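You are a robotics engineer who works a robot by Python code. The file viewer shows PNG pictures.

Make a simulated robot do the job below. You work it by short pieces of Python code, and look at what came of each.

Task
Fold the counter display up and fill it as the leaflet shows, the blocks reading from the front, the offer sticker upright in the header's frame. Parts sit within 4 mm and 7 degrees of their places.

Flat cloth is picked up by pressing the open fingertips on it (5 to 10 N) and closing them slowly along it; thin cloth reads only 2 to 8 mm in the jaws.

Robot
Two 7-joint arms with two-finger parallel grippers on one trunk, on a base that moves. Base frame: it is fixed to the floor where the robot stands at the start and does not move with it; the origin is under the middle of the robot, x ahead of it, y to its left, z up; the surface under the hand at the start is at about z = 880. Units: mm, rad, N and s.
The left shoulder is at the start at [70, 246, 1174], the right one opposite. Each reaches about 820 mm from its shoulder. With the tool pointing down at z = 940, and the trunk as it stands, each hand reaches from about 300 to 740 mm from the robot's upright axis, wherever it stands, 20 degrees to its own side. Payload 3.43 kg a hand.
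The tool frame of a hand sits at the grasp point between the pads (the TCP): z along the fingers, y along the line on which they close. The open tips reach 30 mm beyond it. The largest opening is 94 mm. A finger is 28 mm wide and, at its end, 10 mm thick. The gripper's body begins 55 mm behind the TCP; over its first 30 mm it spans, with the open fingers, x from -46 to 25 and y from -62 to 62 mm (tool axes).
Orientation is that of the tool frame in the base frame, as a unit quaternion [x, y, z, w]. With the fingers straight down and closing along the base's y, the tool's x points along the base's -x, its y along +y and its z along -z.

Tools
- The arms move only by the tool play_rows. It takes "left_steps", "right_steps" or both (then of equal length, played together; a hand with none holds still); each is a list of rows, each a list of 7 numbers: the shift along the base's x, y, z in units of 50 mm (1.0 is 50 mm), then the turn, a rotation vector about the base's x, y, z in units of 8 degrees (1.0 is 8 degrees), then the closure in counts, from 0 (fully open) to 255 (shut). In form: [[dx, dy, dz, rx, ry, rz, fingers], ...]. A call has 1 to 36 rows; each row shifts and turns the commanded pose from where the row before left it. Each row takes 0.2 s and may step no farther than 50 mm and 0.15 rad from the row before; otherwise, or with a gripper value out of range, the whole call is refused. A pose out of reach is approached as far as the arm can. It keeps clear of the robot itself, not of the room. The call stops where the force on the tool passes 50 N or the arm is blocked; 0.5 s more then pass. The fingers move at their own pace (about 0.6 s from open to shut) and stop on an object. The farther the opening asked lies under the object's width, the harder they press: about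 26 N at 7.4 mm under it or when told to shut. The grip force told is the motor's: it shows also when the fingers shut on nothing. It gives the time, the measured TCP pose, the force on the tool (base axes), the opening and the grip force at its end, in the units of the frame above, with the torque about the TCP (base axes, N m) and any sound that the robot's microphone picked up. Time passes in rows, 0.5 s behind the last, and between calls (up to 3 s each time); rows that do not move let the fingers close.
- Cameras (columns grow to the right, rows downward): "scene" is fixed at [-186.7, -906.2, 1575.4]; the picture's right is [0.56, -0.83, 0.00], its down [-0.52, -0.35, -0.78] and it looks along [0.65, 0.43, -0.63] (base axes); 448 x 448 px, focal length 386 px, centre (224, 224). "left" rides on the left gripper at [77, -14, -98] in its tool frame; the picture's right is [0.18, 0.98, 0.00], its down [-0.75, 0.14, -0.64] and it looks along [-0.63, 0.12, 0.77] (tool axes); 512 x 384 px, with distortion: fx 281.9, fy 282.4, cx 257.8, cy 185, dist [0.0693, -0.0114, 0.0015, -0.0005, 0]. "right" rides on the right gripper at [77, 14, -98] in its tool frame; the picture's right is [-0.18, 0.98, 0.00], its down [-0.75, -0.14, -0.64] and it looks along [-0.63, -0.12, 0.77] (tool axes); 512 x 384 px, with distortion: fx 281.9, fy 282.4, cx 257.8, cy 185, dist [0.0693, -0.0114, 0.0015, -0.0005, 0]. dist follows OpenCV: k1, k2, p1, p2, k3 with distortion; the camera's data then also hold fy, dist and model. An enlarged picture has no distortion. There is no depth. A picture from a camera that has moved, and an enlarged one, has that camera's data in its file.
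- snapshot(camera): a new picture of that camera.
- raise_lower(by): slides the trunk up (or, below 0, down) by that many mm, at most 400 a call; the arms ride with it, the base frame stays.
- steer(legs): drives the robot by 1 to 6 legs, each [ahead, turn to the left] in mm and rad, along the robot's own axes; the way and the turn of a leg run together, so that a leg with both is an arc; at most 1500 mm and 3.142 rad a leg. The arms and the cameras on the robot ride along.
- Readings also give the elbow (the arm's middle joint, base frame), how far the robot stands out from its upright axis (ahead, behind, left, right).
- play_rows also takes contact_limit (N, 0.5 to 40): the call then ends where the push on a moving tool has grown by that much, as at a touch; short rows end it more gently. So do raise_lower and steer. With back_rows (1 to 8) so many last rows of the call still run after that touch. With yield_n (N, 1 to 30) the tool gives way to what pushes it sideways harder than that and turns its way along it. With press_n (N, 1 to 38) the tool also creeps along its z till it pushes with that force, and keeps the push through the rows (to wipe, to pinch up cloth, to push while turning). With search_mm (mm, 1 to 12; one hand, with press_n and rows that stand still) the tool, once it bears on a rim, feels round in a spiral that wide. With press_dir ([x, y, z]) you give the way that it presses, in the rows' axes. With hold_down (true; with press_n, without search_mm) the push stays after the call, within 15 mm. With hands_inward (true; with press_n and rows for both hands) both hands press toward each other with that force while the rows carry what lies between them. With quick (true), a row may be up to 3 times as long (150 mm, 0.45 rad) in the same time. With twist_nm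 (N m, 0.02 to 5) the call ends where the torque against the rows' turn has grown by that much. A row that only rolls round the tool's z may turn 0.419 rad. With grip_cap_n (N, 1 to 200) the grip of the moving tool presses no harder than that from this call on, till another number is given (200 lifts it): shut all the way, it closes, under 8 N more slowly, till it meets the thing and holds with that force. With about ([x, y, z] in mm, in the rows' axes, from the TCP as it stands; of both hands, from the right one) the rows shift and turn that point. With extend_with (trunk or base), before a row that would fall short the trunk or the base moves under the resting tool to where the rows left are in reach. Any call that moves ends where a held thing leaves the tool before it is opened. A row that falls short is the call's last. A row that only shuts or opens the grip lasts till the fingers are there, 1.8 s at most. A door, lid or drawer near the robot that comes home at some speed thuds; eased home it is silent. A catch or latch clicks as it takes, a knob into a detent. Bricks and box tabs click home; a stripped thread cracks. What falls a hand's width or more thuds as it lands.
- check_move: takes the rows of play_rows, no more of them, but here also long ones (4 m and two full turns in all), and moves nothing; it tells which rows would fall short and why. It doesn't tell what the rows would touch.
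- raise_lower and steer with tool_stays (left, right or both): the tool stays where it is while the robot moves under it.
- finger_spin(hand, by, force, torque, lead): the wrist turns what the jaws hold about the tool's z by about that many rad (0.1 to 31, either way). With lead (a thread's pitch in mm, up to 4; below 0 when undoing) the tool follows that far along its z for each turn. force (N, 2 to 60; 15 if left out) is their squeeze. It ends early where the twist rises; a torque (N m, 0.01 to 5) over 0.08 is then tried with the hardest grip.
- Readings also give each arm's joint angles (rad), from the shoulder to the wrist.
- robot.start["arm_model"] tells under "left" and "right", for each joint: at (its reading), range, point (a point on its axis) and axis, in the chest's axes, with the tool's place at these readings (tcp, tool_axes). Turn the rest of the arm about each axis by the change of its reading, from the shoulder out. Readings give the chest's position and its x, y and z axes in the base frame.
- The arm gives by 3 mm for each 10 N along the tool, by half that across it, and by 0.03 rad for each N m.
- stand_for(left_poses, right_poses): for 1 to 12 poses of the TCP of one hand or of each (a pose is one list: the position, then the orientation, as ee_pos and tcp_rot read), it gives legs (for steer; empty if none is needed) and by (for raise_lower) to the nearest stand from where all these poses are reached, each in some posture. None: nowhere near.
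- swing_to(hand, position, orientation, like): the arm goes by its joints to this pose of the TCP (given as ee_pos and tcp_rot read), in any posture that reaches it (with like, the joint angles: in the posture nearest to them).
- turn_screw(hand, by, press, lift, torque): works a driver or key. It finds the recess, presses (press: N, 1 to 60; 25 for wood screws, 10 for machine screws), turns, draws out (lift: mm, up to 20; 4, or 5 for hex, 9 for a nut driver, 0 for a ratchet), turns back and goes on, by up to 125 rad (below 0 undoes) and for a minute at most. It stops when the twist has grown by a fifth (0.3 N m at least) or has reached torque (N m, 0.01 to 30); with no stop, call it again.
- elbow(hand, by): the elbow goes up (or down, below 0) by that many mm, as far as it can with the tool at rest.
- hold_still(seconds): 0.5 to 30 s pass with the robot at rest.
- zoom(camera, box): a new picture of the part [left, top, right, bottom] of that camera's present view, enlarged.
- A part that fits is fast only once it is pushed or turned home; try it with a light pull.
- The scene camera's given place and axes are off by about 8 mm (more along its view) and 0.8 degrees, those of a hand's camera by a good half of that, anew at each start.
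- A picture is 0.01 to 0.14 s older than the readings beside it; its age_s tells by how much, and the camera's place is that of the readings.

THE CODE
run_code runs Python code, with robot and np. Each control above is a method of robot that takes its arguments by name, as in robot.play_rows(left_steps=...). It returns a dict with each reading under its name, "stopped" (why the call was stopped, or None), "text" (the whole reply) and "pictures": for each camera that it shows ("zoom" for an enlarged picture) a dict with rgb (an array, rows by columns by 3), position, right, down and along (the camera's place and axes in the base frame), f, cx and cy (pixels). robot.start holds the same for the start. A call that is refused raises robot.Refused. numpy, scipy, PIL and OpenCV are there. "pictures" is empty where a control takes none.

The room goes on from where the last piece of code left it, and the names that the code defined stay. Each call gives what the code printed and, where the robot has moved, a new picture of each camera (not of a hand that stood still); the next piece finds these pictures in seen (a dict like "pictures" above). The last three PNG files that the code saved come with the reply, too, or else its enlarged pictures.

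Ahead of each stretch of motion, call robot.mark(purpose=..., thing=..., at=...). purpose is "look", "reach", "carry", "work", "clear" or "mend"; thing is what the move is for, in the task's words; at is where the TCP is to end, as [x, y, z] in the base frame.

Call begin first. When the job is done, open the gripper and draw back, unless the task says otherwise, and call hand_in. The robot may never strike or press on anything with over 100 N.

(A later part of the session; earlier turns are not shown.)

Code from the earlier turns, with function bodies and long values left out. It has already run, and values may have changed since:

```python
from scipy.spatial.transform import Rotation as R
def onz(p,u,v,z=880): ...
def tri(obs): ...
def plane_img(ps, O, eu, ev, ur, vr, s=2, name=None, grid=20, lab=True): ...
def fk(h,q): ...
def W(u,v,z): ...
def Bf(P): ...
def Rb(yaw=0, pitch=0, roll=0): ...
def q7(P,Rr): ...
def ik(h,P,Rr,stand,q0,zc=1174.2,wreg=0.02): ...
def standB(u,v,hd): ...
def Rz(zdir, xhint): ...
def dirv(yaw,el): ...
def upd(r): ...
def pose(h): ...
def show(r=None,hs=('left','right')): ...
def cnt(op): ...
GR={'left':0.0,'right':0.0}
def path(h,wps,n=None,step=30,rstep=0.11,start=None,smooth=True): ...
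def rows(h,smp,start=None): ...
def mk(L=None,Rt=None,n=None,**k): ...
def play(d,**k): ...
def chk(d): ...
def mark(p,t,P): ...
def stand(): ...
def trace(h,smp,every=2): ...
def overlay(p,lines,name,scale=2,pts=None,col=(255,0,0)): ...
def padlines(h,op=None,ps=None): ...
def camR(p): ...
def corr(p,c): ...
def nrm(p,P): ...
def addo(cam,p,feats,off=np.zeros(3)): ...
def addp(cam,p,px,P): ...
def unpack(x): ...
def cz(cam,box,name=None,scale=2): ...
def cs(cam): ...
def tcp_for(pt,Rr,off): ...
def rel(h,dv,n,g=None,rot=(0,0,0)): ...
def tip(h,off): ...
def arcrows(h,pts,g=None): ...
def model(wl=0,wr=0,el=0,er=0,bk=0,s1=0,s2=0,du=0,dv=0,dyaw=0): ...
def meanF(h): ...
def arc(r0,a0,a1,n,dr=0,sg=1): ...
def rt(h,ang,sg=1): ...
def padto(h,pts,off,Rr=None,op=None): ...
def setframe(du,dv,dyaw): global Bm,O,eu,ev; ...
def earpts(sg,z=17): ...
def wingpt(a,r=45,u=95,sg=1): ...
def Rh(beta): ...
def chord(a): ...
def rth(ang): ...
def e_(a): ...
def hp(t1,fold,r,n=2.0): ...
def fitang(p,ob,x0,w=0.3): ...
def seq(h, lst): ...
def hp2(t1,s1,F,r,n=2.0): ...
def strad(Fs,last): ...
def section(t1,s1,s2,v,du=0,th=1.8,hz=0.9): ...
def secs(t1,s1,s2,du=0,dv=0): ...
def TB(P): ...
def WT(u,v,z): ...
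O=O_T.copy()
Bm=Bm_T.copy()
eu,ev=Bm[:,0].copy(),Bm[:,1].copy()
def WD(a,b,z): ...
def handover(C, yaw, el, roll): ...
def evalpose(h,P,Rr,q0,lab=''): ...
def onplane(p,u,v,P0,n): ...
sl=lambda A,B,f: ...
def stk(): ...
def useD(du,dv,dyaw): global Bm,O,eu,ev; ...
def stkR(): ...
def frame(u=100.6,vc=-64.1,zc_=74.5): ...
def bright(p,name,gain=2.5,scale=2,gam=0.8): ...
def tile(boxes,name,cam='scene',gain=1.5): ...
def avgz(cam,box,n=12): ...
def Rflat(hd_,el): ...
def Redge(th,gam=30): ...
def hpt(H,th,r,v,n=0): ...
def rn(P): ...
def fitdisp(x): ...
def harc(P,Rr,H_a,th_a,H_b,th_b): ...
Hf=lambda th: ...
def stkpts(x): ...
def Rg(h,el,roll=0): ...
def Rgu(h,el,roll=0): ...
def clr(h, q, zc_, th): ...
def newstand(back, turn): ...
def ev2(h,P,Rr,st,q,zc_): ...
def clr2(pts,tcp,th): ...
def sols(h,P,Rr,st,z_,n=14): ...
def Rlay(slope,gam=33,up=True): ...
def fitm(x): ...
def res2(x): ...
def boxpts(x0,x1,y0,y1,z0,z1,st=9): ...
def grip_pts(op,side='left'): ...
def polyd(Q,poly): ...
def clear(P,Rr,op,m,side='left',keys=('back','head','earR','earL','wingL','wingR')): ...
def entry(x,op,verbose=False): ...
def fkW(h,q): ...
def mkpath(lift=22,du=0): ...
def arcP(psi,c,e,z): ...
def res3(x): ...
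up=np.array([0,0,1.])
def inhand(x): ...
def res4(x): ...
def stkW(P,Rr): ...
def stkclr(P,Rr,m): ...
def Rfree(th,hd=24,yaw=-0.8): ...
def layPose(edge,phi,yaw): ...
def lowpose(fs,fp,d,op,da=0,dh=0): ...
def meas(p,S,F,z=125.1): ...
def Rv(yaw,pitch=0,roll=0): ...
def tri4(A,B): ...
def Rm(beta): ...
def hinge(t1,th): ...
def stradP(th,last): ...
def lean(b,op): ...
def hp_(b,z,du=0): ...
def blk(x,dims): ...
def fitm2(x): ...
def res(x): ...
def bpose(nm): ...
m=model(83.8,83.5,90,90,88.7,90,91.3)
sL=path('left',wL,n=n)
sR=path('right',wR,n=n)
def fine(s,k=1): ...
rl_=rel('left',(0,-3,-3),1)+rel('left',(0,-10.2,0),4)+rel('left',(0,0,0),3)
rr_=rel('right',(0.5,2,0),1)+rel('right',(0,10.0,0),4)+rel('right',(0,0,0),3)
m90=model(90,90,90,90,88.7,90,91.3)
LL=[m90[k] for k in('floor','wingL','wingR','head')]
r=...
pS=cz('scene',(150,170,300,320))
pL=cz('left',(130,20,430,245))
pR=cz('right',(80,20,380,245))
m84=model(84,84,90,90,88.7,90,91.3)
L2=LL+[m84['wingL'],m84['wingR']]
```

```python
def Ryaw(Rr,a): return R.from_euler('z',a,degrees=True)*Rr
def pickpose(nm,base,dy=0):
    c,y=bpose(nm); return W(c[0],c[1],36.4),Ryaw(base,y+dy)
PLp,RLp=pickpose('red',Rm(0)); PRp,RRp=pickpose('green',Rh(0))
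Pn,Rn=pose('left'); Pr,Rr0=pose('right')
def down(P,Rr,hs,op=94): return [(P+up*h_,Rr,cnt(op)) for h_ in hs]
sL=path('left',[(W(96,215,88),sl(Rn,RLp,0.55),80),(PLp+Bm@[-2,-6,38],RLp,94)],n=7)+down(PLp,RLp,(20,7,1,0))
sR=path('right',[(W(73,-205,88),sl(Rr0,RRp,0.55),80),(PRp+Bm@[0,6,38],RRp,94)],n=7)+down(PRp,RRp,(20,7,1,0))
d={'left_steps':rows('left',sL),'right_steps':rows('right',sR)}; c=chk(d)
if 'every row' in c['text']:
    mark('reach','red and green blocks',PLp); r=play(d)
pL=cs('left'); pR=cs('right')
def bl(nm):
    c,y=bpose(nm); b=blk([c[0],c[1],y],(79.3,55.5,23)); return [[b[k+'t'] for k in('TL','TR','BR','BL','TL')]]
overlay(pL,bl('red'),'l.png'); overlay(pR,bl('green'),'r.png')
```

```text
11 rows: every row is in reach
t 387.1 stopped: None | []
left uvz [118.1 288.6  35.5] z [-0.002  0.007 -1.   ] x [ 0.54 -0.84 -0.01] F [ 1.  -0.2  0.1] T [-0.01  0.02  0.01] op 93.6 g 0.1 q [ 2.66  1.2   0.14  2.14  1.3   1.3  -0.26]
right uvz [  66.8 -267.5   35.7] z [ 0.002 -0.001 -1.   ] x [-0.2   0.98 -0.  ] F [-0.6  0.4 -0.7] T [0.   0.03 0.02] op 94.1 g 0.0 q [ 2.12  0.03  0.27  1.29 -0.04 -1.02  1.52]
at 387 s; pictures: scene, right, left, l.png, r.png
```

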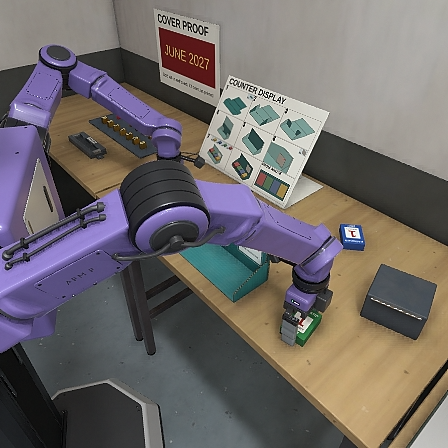

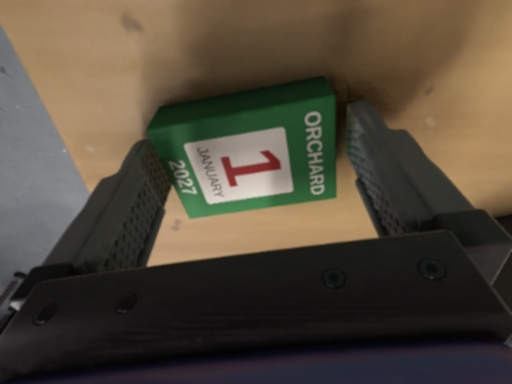

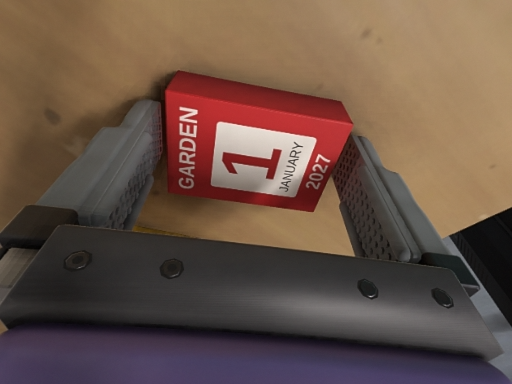

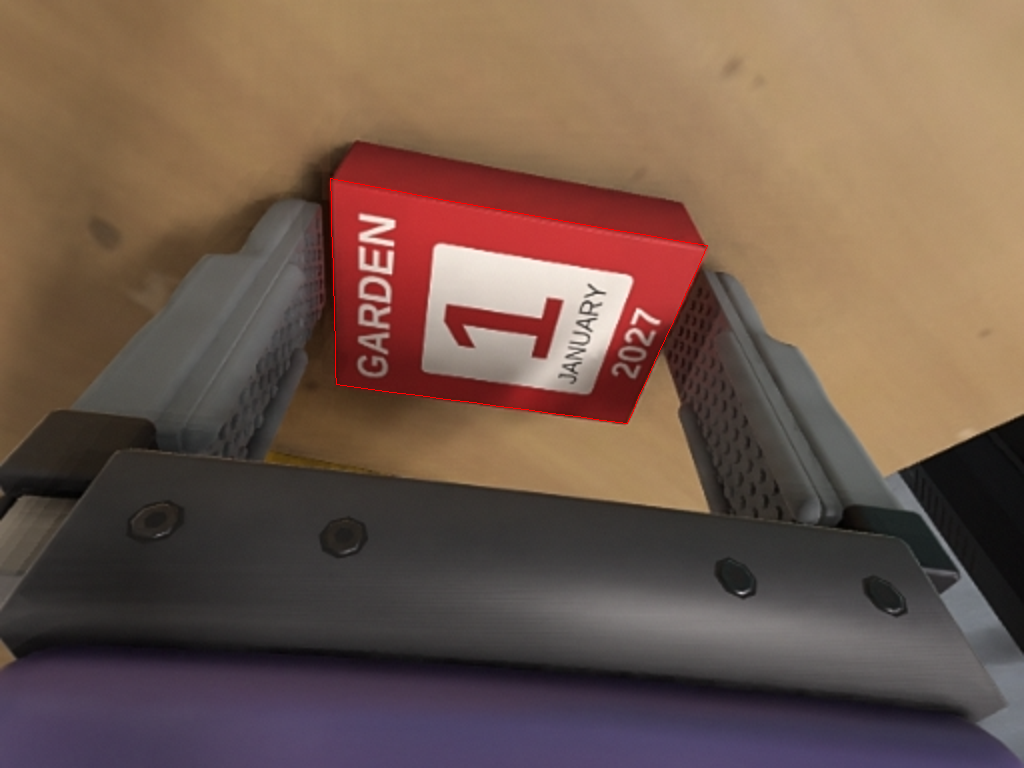

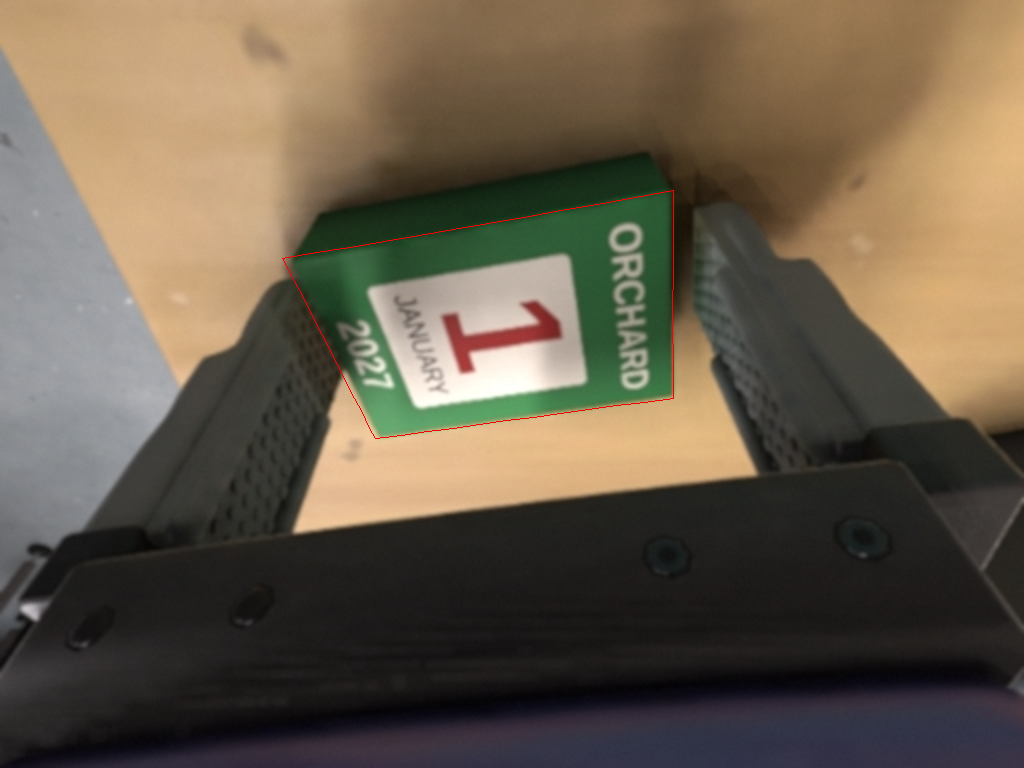

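```python
gG=round(cnt(74.5))
r=play({'left_steps':rel('left',(0,0,0),3,g=gG),'right_steps':rel('right',(0,0,0),3,g=gG)})
Pn,Rn=pose('left'); Pr,Rr0=pose('right')
def inhand_blk(h,nm):
    P,Rr=pose(h); c,y=bpose(nm); x=Rr.inv().apply(W(c[0],c[1],10.9)-P); x[1]=0; return x
IBL=inhand_blk('left','red'); IBR=inhand_blk('right','green'); print(IBL,IBR)
ZB=2.7+11.5
def bpl(u,v,dz,Rr,IB): return tcp_for((u,v,ZB+dz),Rr,IB)
R0L=Rm(0)
wL=[(Pn+up*28,Rn,None),(W(62,215,104),sl(Rn,R0L,0.7),None),(W(27,125,110),R0L,None),(bpl(27,86,48,R0L,IBL),R0L,None),(bpl(30,86.5,20,R0L,IBL),R0L,None)]
sL=path('left',wL,step=27)+[(bpl(31.5,89,9,R0L,IBL),R0L,gG),(bpl(32,90.5,4,R0L,IBL),R0L,gG),(bpl(32,90.5,4,R0L,IBL),R0L,gG)]
sR=path('right',[(Pr+up*28,Rr0,None),(W(40,-225,105),Rh(0),None)],n=7); sR+=[sR[-1]]*(len(sL)-len(sR))
m=model(92,92,90,90,88.7,90,91.3)
def blkclr(P,Rr,IB,m):
    Q=P+Rr.apply(boxpts(-27.8,27.8,-39.7,39.7,-11.5,11.5,5)+IB); d={k:polyd(Q,m[k]).min()-1.4 for k in('head','wingL','wingR')}; k=min(d,key=d.get); return (round(float(d[k]),1),k)
for P,Rr,g_ in sL: print(np.round(Bf(P)),[(float(a),b) for a,b in clear(P,Rr,79.3,m).values()],blkclr(P,Rr,IBL,m))
d={'left_steps':rows('left',sL),'right_steps':rows('right',sR)}; c=chk(d)
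```

```text
t 388.2 stopped: None | ['left_mean force: [-0.01, -0.07, 0.19]', 'right_mean force: [-0.11, 0.29, 0.0]']
left uvz [118.2 288.4  35.6] z [-0.002  0.005 -1.   ] x [ 0.54 -0.84 -0.01] F [-0.4 -0.2 -0.2] T [0.   0.02 0.02] op 79.4 g 15.1 q [ 2.66  1.2   0.14  2.14  1.31  1.3  -0.26]
right uvz [  66.7 -267.5   35.5] z [ 0.002 -0.001 -1.   ] x [-0.2   0.98 -0.  ] F [-0.3 -0.5 -0.2] T [ 0.02 -0.01  0.  ] op 79.4 g 15.8 q [ 2.12  0.03  0.27  1.29 -0.04 -1.02  1.52]
[ 0.335773    0.         24.69970173] [ 0.08208419  0.         24.5989945 ]
[118. 288.  61.] [(28.4, 'floor'), (94.1, 'back')] (118.9, 'wingL')
[113. 283.  76.] [(43.3, 'floor'), (85.7, 'back')] (115.3, 'wingL')
[ 99. 265.  89.] [(55.6, 'floor'), (69.9, 'back')] (100.7, 'wingL')
[ 80. 242.  98.] [(64.9, 'floor'), (64.5, 'back')] (80.8, 'wingL')
[ 64. 219. 103.] [(70.4, 'floor'), (66.7, 'head')] (64.1, 'wingL')
[ 52. 197. 106.] [(63.1, 'back'), (66.0, 'back')] (48.5, 'wingL')
[ 41. 174. 108.] [(39.6, 'back'), (50.3, 'back')] (27.1, 'wingL')
[ 32. 149. 109.] [(20.8, 'wingL'), (43.7, 'head')] (11.6, 'wingL')
[ 27. 126. 110.] [(16.5, 'wingL'), (45.4, 'head')] (14.5, 'wingL')
[ 26. 100. 102.] [(11.7, 'wingL'), (38.0, 'head')] (7.0, 'wingL')
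[27. 86. 84.] [(20.3, 'wingL'), (22.5, 'head')] (7.0, 'wingL')
[30. 87. 59.] [(17.4, 'head'), (10.1, 'head')] (6.8, 'wingL')
[32. 89. 48.] [(14.9, 'floor'), (8.6, 'head')] (4.6, 'wingL')
[32. 91. 43.] [(9.9, 'floor'), (8.1, 'head')] (3.3, 'wingL')
[32. 91. 43.] [(9.9, 'floor'), (8.1, 'head')] (3.3, 'wingL')
15 rows: every row is in reach
at 388 s; pictures: scene, right, left
```

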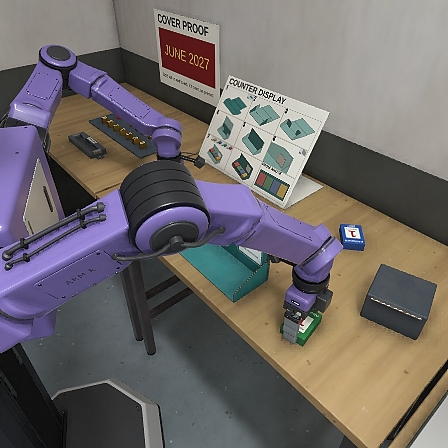

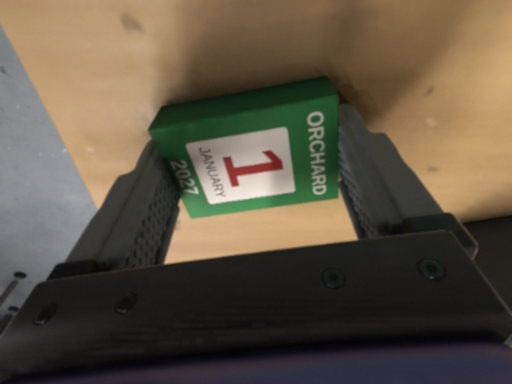

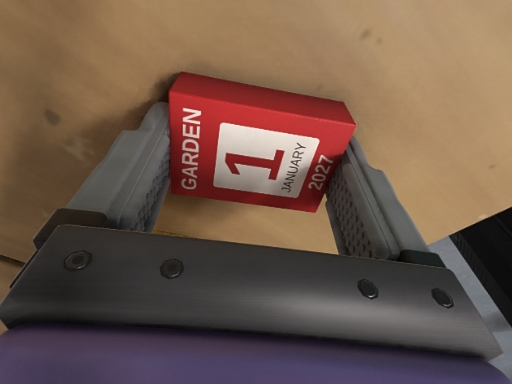

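```python
for i,dz in((6,3),(7,7),(8,8),(9,8)): sL[i]=(sL[i][0]+up*dz-(ev*4 if i==9 else 0),)+sL[i][1:]
d={'left_steps':rows('left',sL),'right_steps':rows('right',sR)}
mark('carry','red block',bpl(32,90.5,0,R0L,IBL))
r=play(d)
pL=cs('left'); LL=[m[k] for k in('floor','wingL')]
overlay(pL,LL,'l.png'); pS=cz('scene',(160,180,290,310),'s.png')
print(np.round(tip('left',IBL),1))
```

```text
t 391.5 stopped: None | []
left uvz [31.5 90.1 43.3] z [-0.004 -0.005 -1.   ] x [ 0. -1.  0.] F [-0.7 -0.3 -1.9] T [ 0.01 -0.01  0.01] op 79.4 g 15.1 q [ 2.2   0.59  0.73  2.12  1.54  1.1  -0.19]
right uvz [  37.5 -224.4  104.1] z [-0.001 -0.002 -1.   ] x [ 0.  1. -0.] F [ 0.8 -0.2 -0.9] T [-0.    0.01  0.02] op 79.4 g 15.3 q [ 2.39 -0.03  0.26  1.53  0.07 -1.03  1.75]
[31.4 89.7 18.6]
at 391 s; pictures: scene, right, left, l.png, s.png
```

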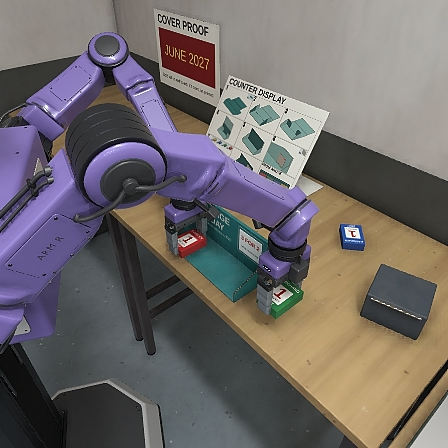

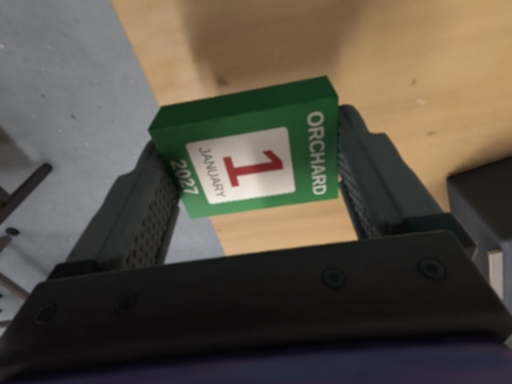

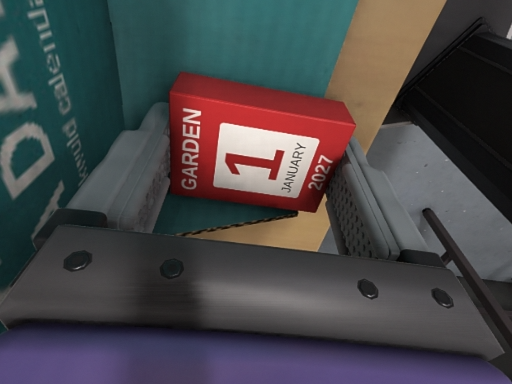

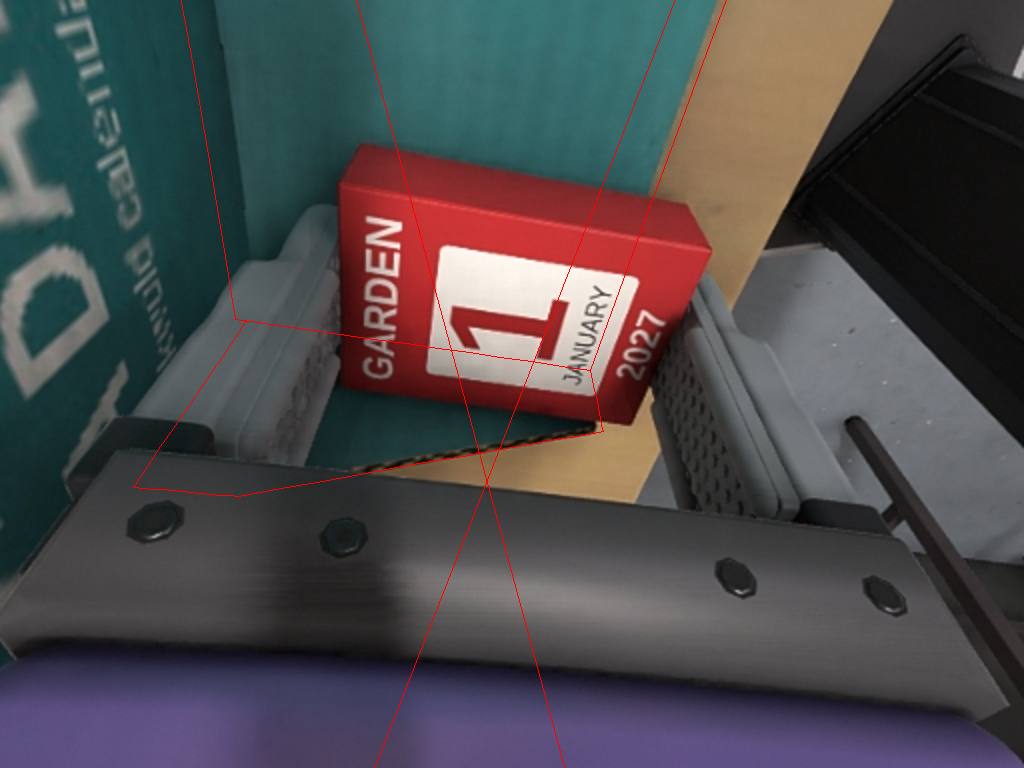

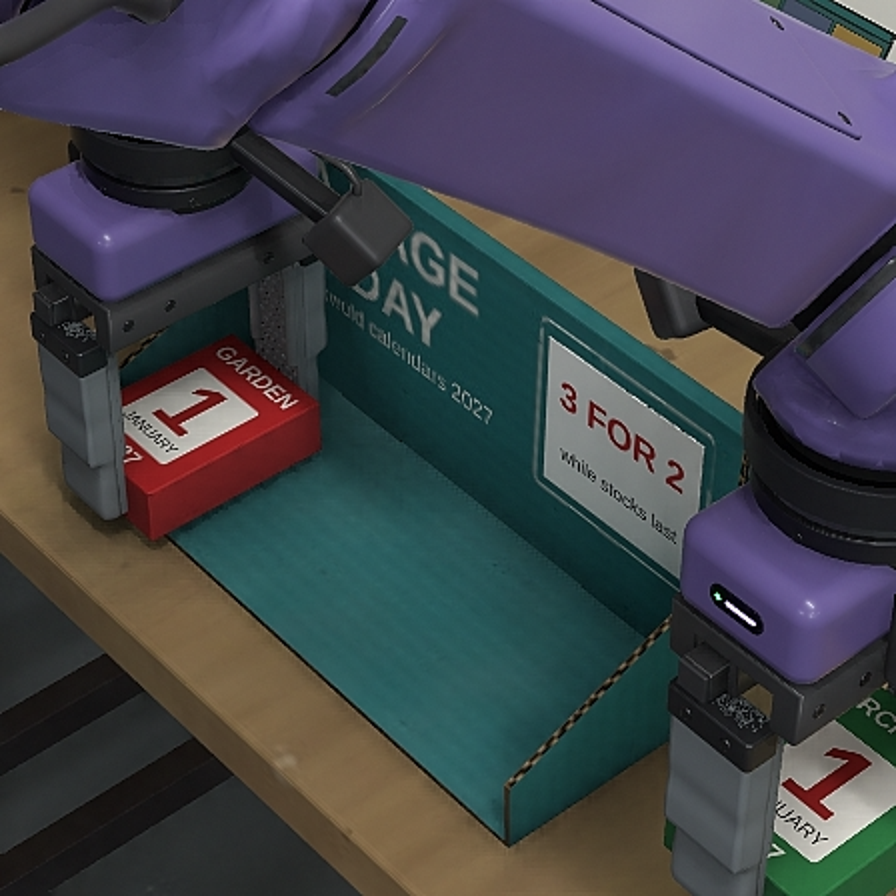

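```python
for nm,a,z in(('foot',(217,5),2.7),('foot',(246,225),2.7),('front',(711,5),2.7),('front',(648,188),2.7),('wall front top',(598,428),29.9)): print('L',nm,np.round(Bf(onz(pL,a[0]/2,a[1]/2,O[2]+z)),1))
for nm,a,z in(('FR',(510,846),0),('wall top',(509,786),29.9),('foot',(340,393),2.7),('foot',(640,634),2.7),('front',(172,533),2.7),('front',(500,836),2.7),('red BRt',(148,494),30.1),('red TRt',(321,399),30.1),('red TLt',(232,335),30.1)): print('S',nm,np.round(Bf(onz(pS,a[0]/2,a[1]/2,O[2]+z)),1))
```

```text
L foot [100.7  44.6   2.7]
L foot [101.1  92.3   2.7]
L front [ 2.9 25.5  2.7]
L front [ 2.5 63.5  2.7]
L wall front top [  1.8 121.7  29.9]
S FR [   1.6 -125.6    0. ]
S wall top [   0.9 -125.1   29.9]
S foot [99.7 88.1  2.7]
S foot [ 99.6 -84.5   2.7]
S front [ 1.9 65.7  2.7]
S front [   0.4 -121.9    2.7]
S red BRt [-8.3 63.5 30.1]
S red TRt [72.6 64.6 30.1]
S red TLt [ 69.6 117.1  30.1]
at 391 s; pictures: none, as the robot has not moved
```

```python
def pushrows(h,base,sgn,u_end,v,dz=-4.5):
    # sgn: tool y sign of the front finger
    P,Rr=pose(h); P1=P+up*dz; P1=P1+ev*(v-Bf(P+Rr.apply([0,0,25]))[1])
    g0=94*(1-GR[h]/255); lst=[(P+(P1-P)*0.7,base,g0),(P1,base,g0),(P1,base,g0),(P1,base,88),(P1,base,88)]
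    t0=Bf(P1+base.apply([0,sgn*44,30])); 
    def at(u,z,b,op,cmd):
        Q=R.from_rotvec(Bm@np.array([0,-np.radians(b),0]))*base; return (tcp_for((u,v,z),Q,(0,sgn*op/2,30)),Q,cmd)
    u0=t0[0]; zt=12.5
    lst+=[at(u0+0.3,t0[2]+1.5,5,88,88),at(u0+0.8,zt-0.5,11,88,88),at(u0+2,zt,16,88,88),at(u0+5,zt,19.5,84,88),at(u0+9,zt,20,76,80),at(u0+13.5,zt,20,72,72)]
    ua=u0+13.5
    lst+=[at(ua+(u_end-ua)*f_,zt,20,72,72) for f_ in(0.35,0.65,0.88,1,1)]
    return lst
lst=pushrows('left',R0L,1,15.0,89.6)
for P,Rr,op in lst[4:]: print(np.round(Bf(P),1),op,[(float(a),b) for a,b in clear(P,Rr,op,m).values()])
d={'left_steps':seq('left',lst)}; c=chk(d)
```

```text
[31.5 89.7 38.8] 88 [(5.8, 'floor'), (8.6, 'head')]
[29.  89.6 44. ] 88 [(6.4, 'floor'), (16.1, 'head')]
[25.7 89.6 49.8] 88 [(7.1, 'floor'), (26.0, 'head')]
[23.5 89.6 53.5] 88 [(6.7, 'floor'), (34.3, 'head')]
[22.  89.6 54.8] 88 [(5.5, 'floor'), (40.5, 'head')]
[21.9 89.6 53.7] 80 [(5.4, 'floor'), (41.2, 'head')]
[24.5 89.6 53. ] 72 [(6.1, 'floor'), (38.5, 'head')]
[29.4 89.6 53. ] 72 [(6.1, 'floor'), (33.6, 'head')]
[33.7 89.6 53. ] 72 [(6.1, 'floor'), (29.5, 'head')]
[36.9 89.6 53. ] 72 [(6.1, 'floor'), (26.3, 'head')]
[38.6 89.6 53. ] 72 [(6.1, 'floor'), (24.7, 'head')]
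[38.6 89.6 53. ] 72 [(6.1, 'floor'), (24.7, 'head')]
16 rows: every row is in reach
at 391 s; pictures: scene
```

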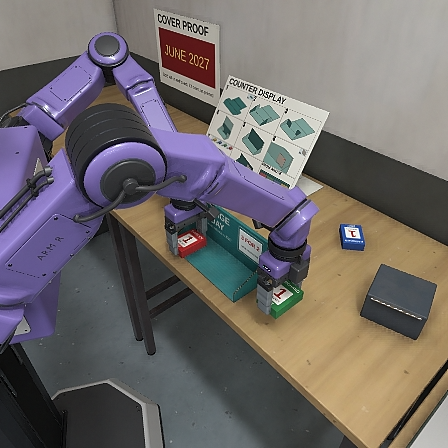

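```python
mark('carry','red block',lst[-1][0])
r=play(d); print(tip('left',(0,36,30)))
pL=cs('left'); pS=cz('scene',(160,180,290,310),'s.png')
def tgt(u,v): b=blk([u,v,0,2.7],(80,56,23)); return [[b[k+'t'] for k in('TL','TR','BR','BL','TL')],[b['BLt'],b['BLb'],b['BRb'],b['BRt']]]
overlay(pL,tgt(55.2,89.4),'l.png'); overlay(pS,tgt(55.2,89.4),'s.png')
```

```text
t 394.9 stopped: None | []
left uvz [37.5 90.1 52.2] z [ 0.345  0.003 -0.938] x [ 0. -1. -0.] F [ 0.   0.2 -0.5] T [0.01 0.02 0.01] op 72.4 g 0.0 q [2.33 0.42 0.66 2.27 1.17 1.08 0.26]
[14.09 90.22 11.61]
at 395 s; pictures: scene, left, l.png, s.png
```

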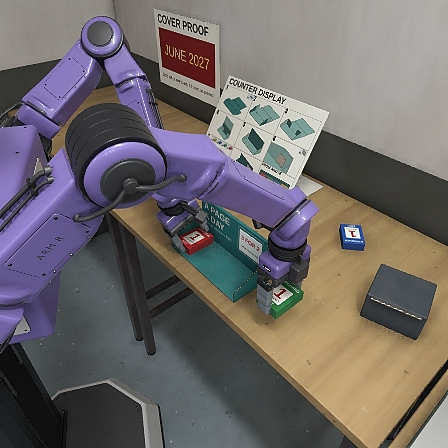

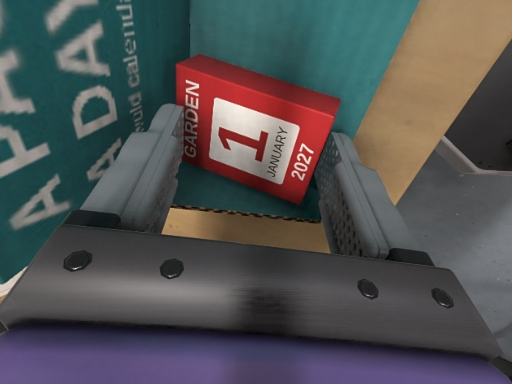

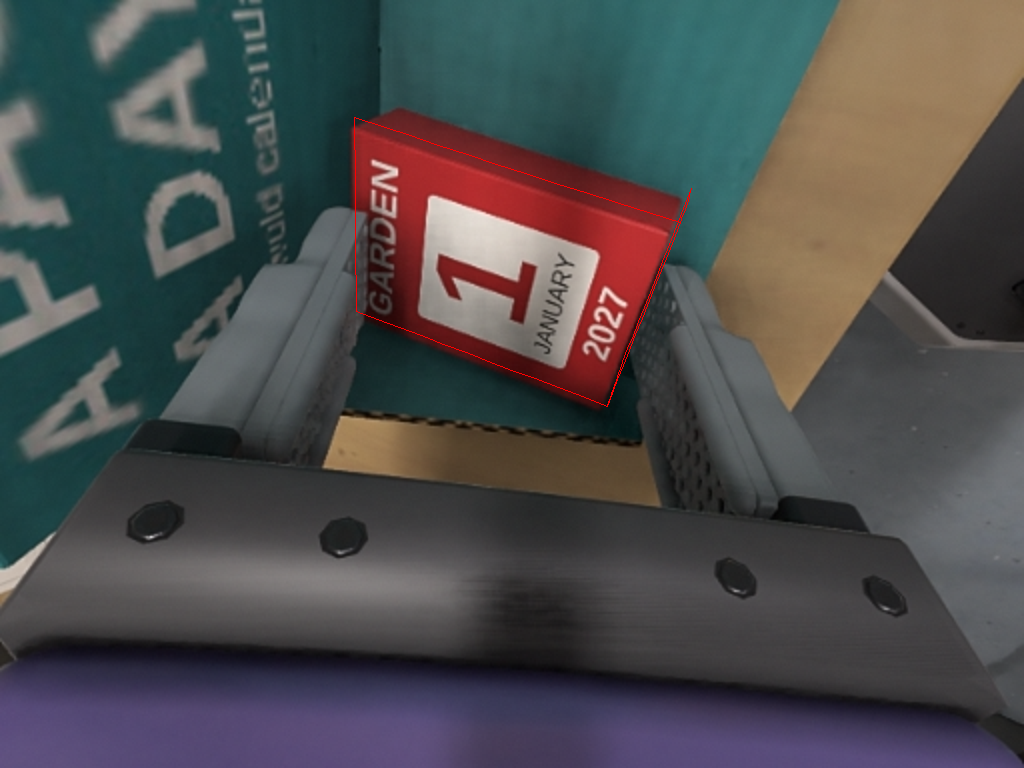

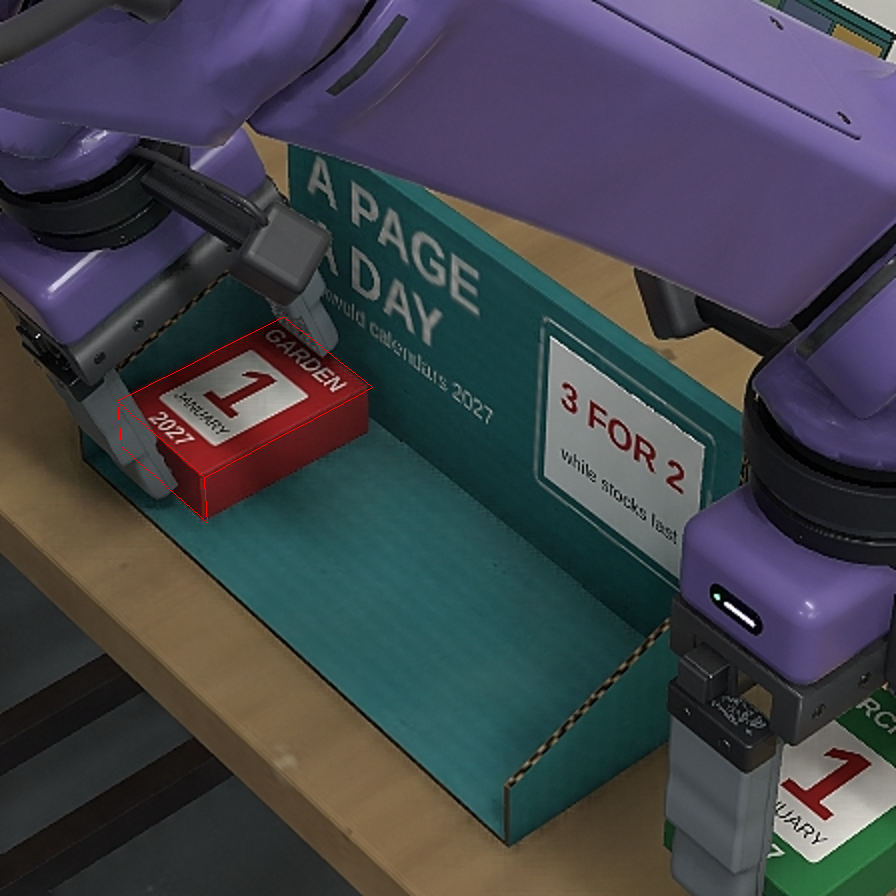

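```python
PLp,RLp=pickpose('yellow',Rm(0)); Pn,Rn=pose('left'); Pr,Rr0=pose('right'); R0R=Rh(0)
wL=[(Pn+Bm@[-9,0,12],Rn,72),(W(22,100,118),sl(Rn,R0L,0.4),72),(W(32,200,128),sl(Rn,RLp,0.55),80),(W(80,350,108),sl(Rn,RLp,0.92),94),(PLp+Bm@[-2,-6,40],RLp,94)]
sL=path('left',wL,step=34)+down(PLp,RLp,(20,7,1,0))
wR=[(W(28,-150,118),R0R,None),(W(26,-50,112),R0R,None),(bpl(27,20,42,R0R,IBR),R0R,None),(bpl(30,26,20,R0R,IBR),R0R,None)]
tail=[(bpl(31.5,28,9,R0R,IBR),R0R,gG),(bpl(32,29,4,R0R,IBR),R0R,gG),(bpl(32,29,4,R0R,IBR),R0R,gG)]
sR=[(Pr,Rr0,gG)]*3+path('right',wR,n=len(sL)-6)+tail
for (P,Rr,g_),(P2,R2,g2) in zip(sL,sR): print(np.round(Bf(P)),[(float(a),b) for a,b in clear(P,Rr,94*(1-g_/255),m).values()],np.round(Bf(P2)),[(float(a),b) for a,b in clear(P2,R2,80,m,'right').values()],blkclr(P2,R2,IBR,m))
d={'left_steps':rows('left',sL),'right_steps':rows('right',sR)}; c=chk(d)
```

```text
[26. 92. 84.] [(15.5, 'wingL'), (48.0, 'head')] [  37. -224.  104.] [(71.1, 'floor'), (73.6, 'head')] (73.5, 'wingR')
[ 22.  99. 117.] [(27.8, 'head'), (70.1, 'head')] [  37. -224.  104.] [(71.1, 'floor'), (73.6, 'head')] (73.5, 'wingR')
[ 22. 119. 123.] [(26.6, 'head'), (73.6, 'head')] [  37. -224.  104.] [(71.1, 'floor'), (73.6, 'head')] (73.5, 'wingR')
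[ 25. 155. 126.] [(34.9, 'head'), (76.1, 'head')] [  33. -198.  112.] [(60.4, 'back'), (66.0, 'back')] (48.7, 'wingR')
[ 31. 194. 128.] [(68.9, 'back'), (93.3, 'back')] [  30. -171.  117.] [(38.3, 'head'), (56.3, 'head')] (28.1, 'wingR')
[ 38. 226. 127.] [(87.4, 'floor'), (99.1, 'head')] [  27. -143.  118.] [(21.1, 'head'), (53.0, 'head')] (21.8, 'wingR')
[ 48. 258. 125.] [(85.9, 'floor'), (103.0, 'head')] [  26. -116.  117.] [(20.9, 'head'), (52.6, 'head')] (21.5, 'wingR')
[ 59. 289. 120.] [(82.8, 'floor'), (111.8, 'back')] [ 26. -88. 116.] [(21.2, 'head'), (51.1, 'head')] (21.0, 'wingR')
[ 70. 320. 115.] [(78.5, 'floor'), (126.4, 'back')] [ 26. -60. 113.] [(21.1, 'head'), (48.7, 'head')] (36.4, 'head')
[ 80. 350. 108.] [(73.3, 'floor'), (147.4, 'back')] [ 26. -33. 109.] [(21.4, 'head'), (44.8, 'head')] (36.7, 'head')
[ 88. 379.  95.] [(61.3, 'floor'), (146.2, 'floor')] [25. -3. 99.] [(21.8, 'head'), (35.5, 'head')] (37.1, 'head')
[ 96. 406.  76.] [(43.4, 'floor'), (128.4, 'floor')] [26. 18. 84.] [(20.6, 'head'), (22.2, 'head')] (35.9, 'head')
[ 98. 412.  56.] [(23.4, 'floor'), (108.4, 'floor')] [30. 26. 59.] [(17.1, 'head'), (10.1, 'head')] (32.4, 'head')
[ 98. 412.  43.] [(10.4, 'floor'), (95.4, 'floor')] [32. 28. 48.] [(14.8, 'floor'), (8.6, 'head')] (30.9, 'head')
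[ 98. 412.  37.] [(4.4, 'floor'), (89.4, 'floor')] [32. 29. 43.] [(9.8, 'floor'), (8.1, 'head')] (30.4, 'head')
[ 98. 412.  36.] [(3.4, 'floor'), (88.4, 'floor')] [32. 29. 43.] [(9.8, 'floor'), (8.1, 'head')] (30.4, 'head')
16 rows: every row is in reach
at 395 s; pictures: scene
```

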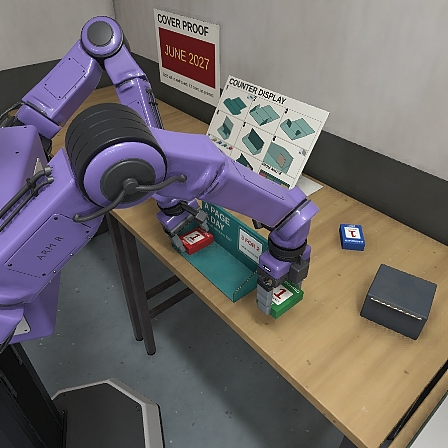

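```python
sL2=[(Pn+Bm@[-5,0,5],Rn,cnt(72))]+sL; sR2=[sR[0]]+sR
mark('carry','green block',bpl(32,29,0,R0R,IBR))
r=play({'left_steps':rows('left',sL2),'right_steps':rows('right',sR2)})
pL=cs('left'); pR=cs('right'); overlay(pL,bl('yellow'),'l.png'); overlay(pR,tgt(55.2,89.4)+tgt(55.2,29),'r.png')
pS=cz('scene',(160,180,290,310),'s.png'); overlay(pS,tgt(55.2,89.4)+tgt(55.2,29),'s.png')
print(np.round(tip('right',IBR),1))
```

```text
t 398.7 stopped: None | []
left uvz [ 99.1 412.2  37.7] z [-0.001 -0.002 -1.   ] x [ 0.42 -0.91  0.  ] F [ 0.2 -0.   0.1] T [0.03 0.03 0.02] op 91.5 g 0.0 q [ 2.44  2.12  0.72  2.18  0.43  2.19 -1.24]
right uvz [33.9 27.9 44.6] z [ 0.002  0.003 -1.   ] x [-0.  1.  0.] F [ 0.4  0.1 -1.1] T [ 0.01 -0.01  0.01] op 79.4 g 15.6 q [ 2.23 -0.3   0.73  1.5  -0.3  -0.97  2.46]
[34.  28.1 20. ]
at 399 s; pictures: scene, right, left, l.png, r.png, s.png
```

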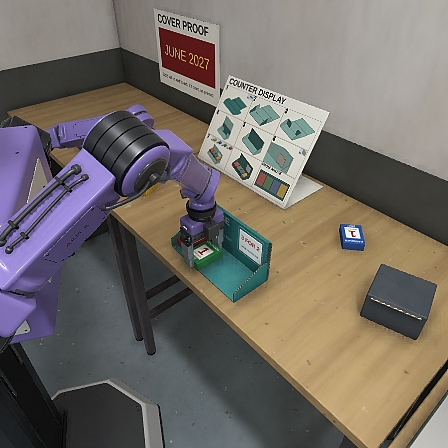

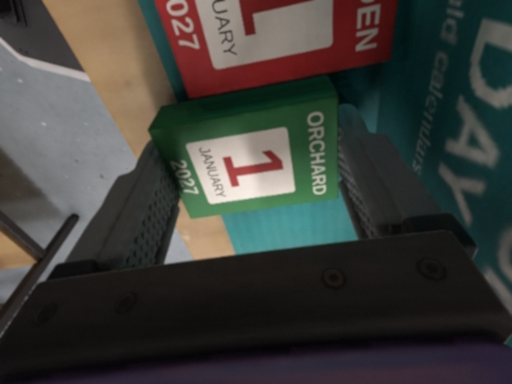

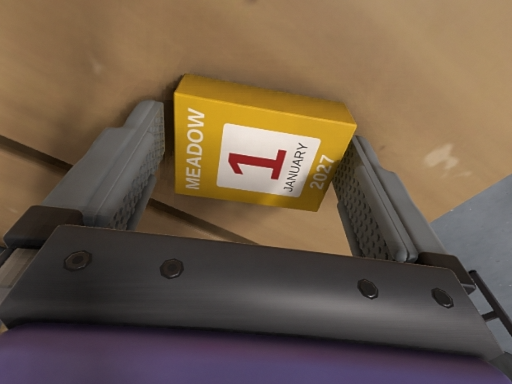

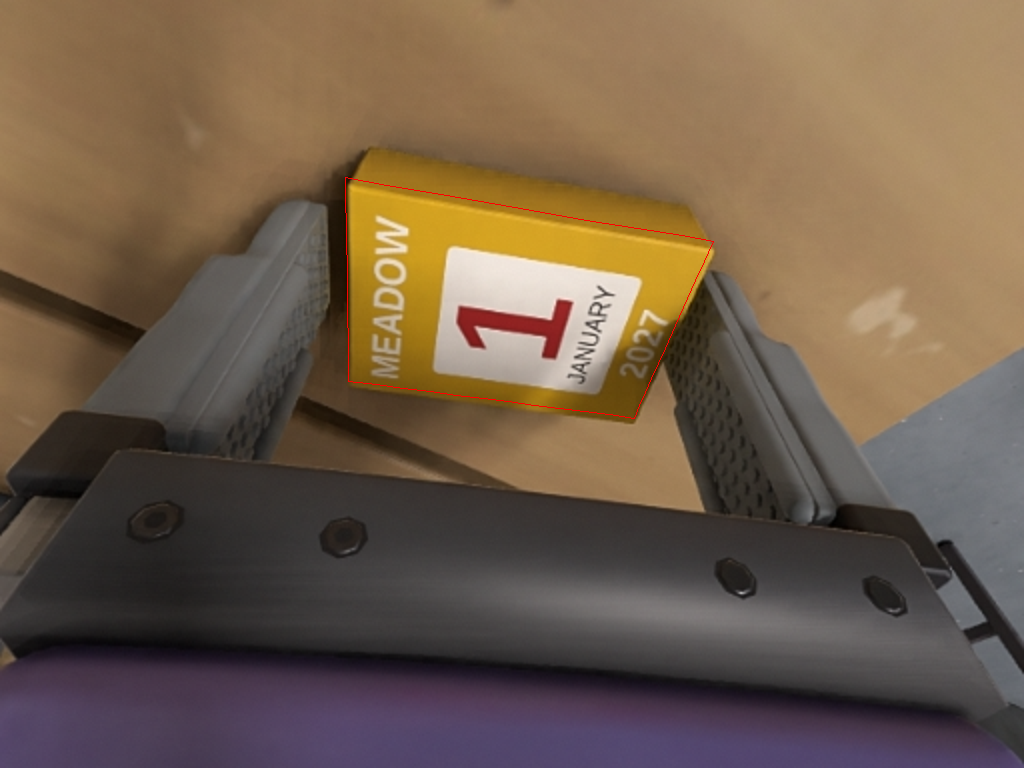

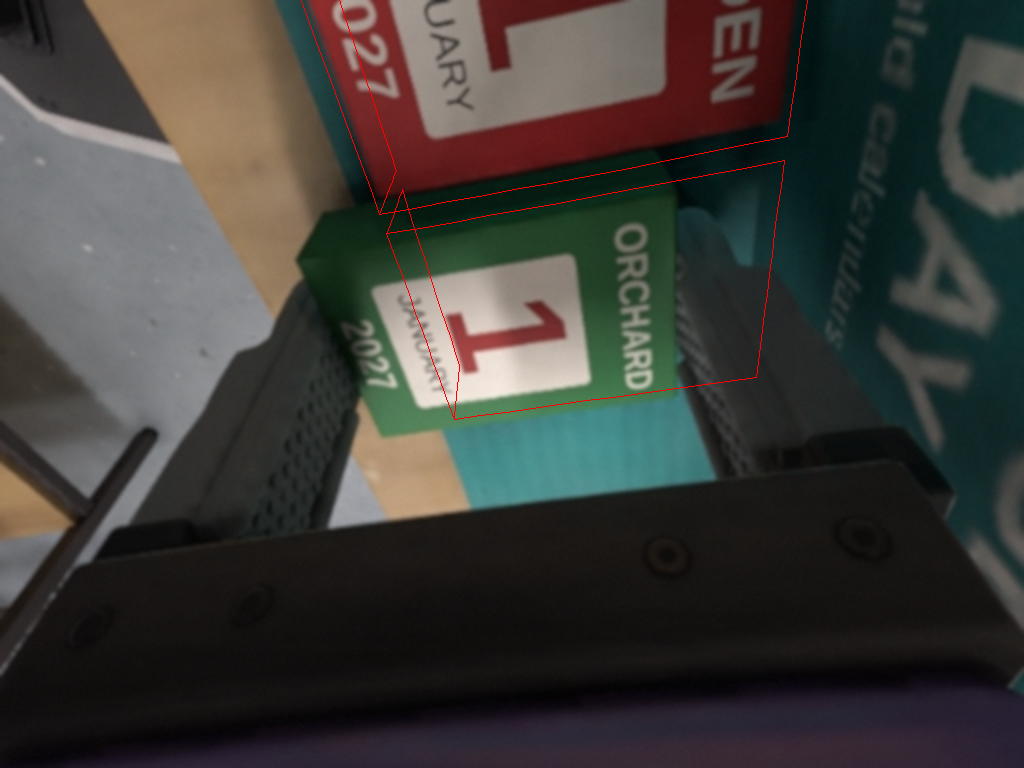

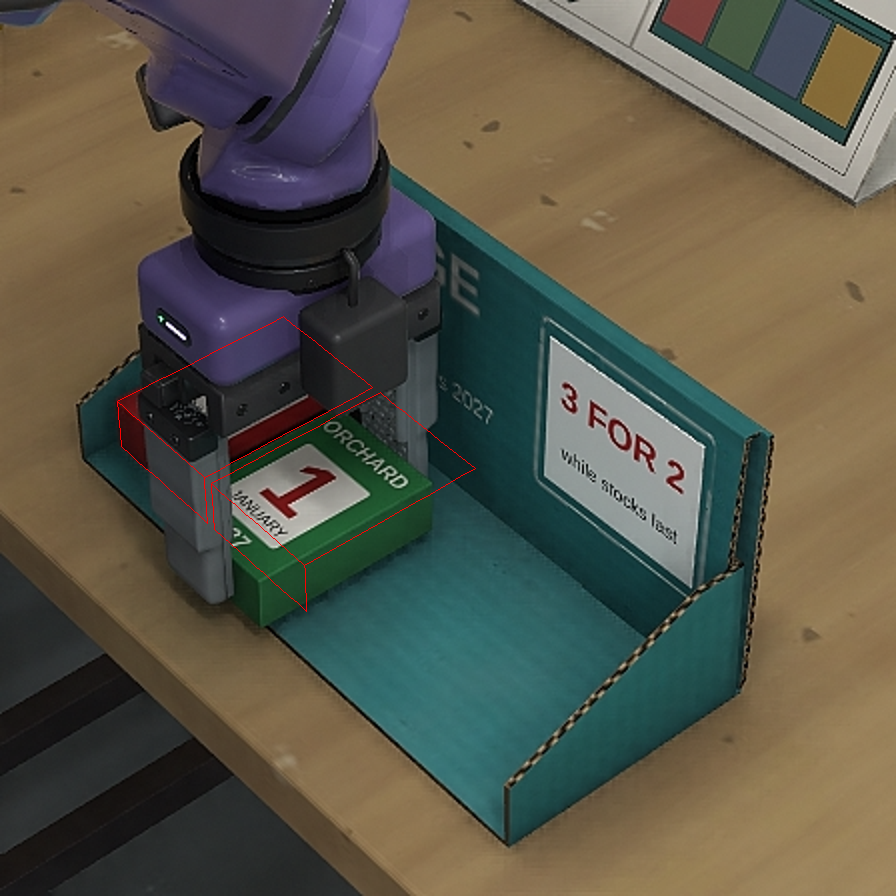

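```python
lst=pushrows('right',R0R,-1,15.3,29.4,dz=-5.9)
Pn,Rn=pose('left'); IBL=inhand_blk('left','yellow')+[-0.5,0,0]; print(IBL)
sL=[(Pn,Rn,gG)]*4+path('left',[(Pn+up*30,Rn,74.5),(W(62,330,118),sl(Rn,R0L,0.6),74.5),(W(32,255,135),R0L,74.5)],n=len(lst)-4)
sL=[(a,b,gG) for a,b,_ in sL]
d={'left_steps':rows('left',sL),'right_steps':seq('right',lst)}; c=chk(d)
c2=chk({'left_steps':rows('left',sL+[(a,b,gG) for a,b,_ in path('left',[(W(27,120,125),R0L),(W(26,-60,110),R0L),(bpl(27,-84,42,R0L,IBL),R0L),(bpl(32,-91.5,0,R0L,IBL),R0L)],start=sL[-1][:2])])})
```

```text
[-0.73360465  0.         26.80136165]
16 rows: every row is in reach
30 rows: left hand would fall short: row 19, 20, 21, 22, 23, 24, 25, 26, 27, 28, 29 (row 19: the arm would meet the other arm; short by 14.0 mm and 0.0 rad; the last pose is in reach with the trunk moved by -100.0 mm; with extend_with the robot looks for a place from which the rows are in reach)
at 399 s; pictures: scene
```

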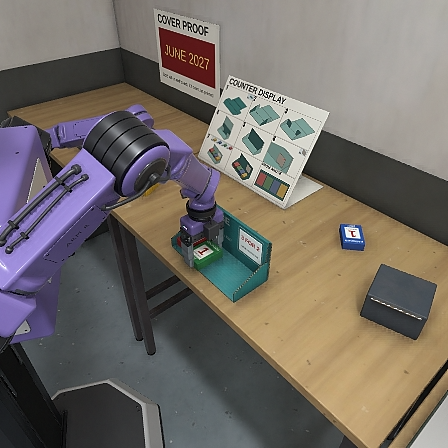

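```python
sL=[(Pn,Rn,gG)]*4+path('left',[(Pn+up*30,Rn,74.5),(W(70,350,112),sl(Rn,R0L,0.6),74.5),(W(40,285,130),R0L,74.5)],n=len(lst)-4)
sL=[(a,b,gG) for a,b,_ in sL]
mark('carry','green block',lst[-1][0])
r=play({'left_steps':rows('left',sL),'right_steps':seq('right',lst)}); print(tip('right',(0,-36,30)))
pL=cs('left'); pR=cs('right'); overlay(pR,tgt(55.2,89.4)+tgt(55.2,29),'r.png')
pS=cz('scene',(160,180,290,310),'s.png'); overlay(pS,tgt(55.2,89.4)+tgt(55.2,29),'s.png')
P,Rr=pose('left'); overlay(pL,[[P+Rr.apply(IBL+[sx*28,sy*40,-11.5]) for sx,sy in((1,1),(1,-1),(-1,-1),(-1,1),(1,1))]],'l.png')
```

```text
t 403.0 stopped: None | []
left uvz [ 38.1 283.9 129.5] z [-0.003  0.002 -1.   ] x [ 0.01 -1.   -0.  ] F [ 0.5 -0.6 -0.8] T [ 0.01 -0.03  0.  ] op 79.2 g 15.2 q [ 2.66  1.71  0.61  2.45  0.83  2.17 -1.07]
right uvz [37.9 28.3 51.9] z [ 0.339  0.001 -0.941] x [0. 1. 0.] F [-0.7  0.   0.3] T [ 0.04 -0.01  0.01] op 72.5 g 0.1 q [ 2.34 -0.26  0.76  1.77 -0.95 -0.58  2.89]
[14.16 28.4  11.48]
at 403 s; pictures: scene, right, left, r.png, s.png, l.png
```

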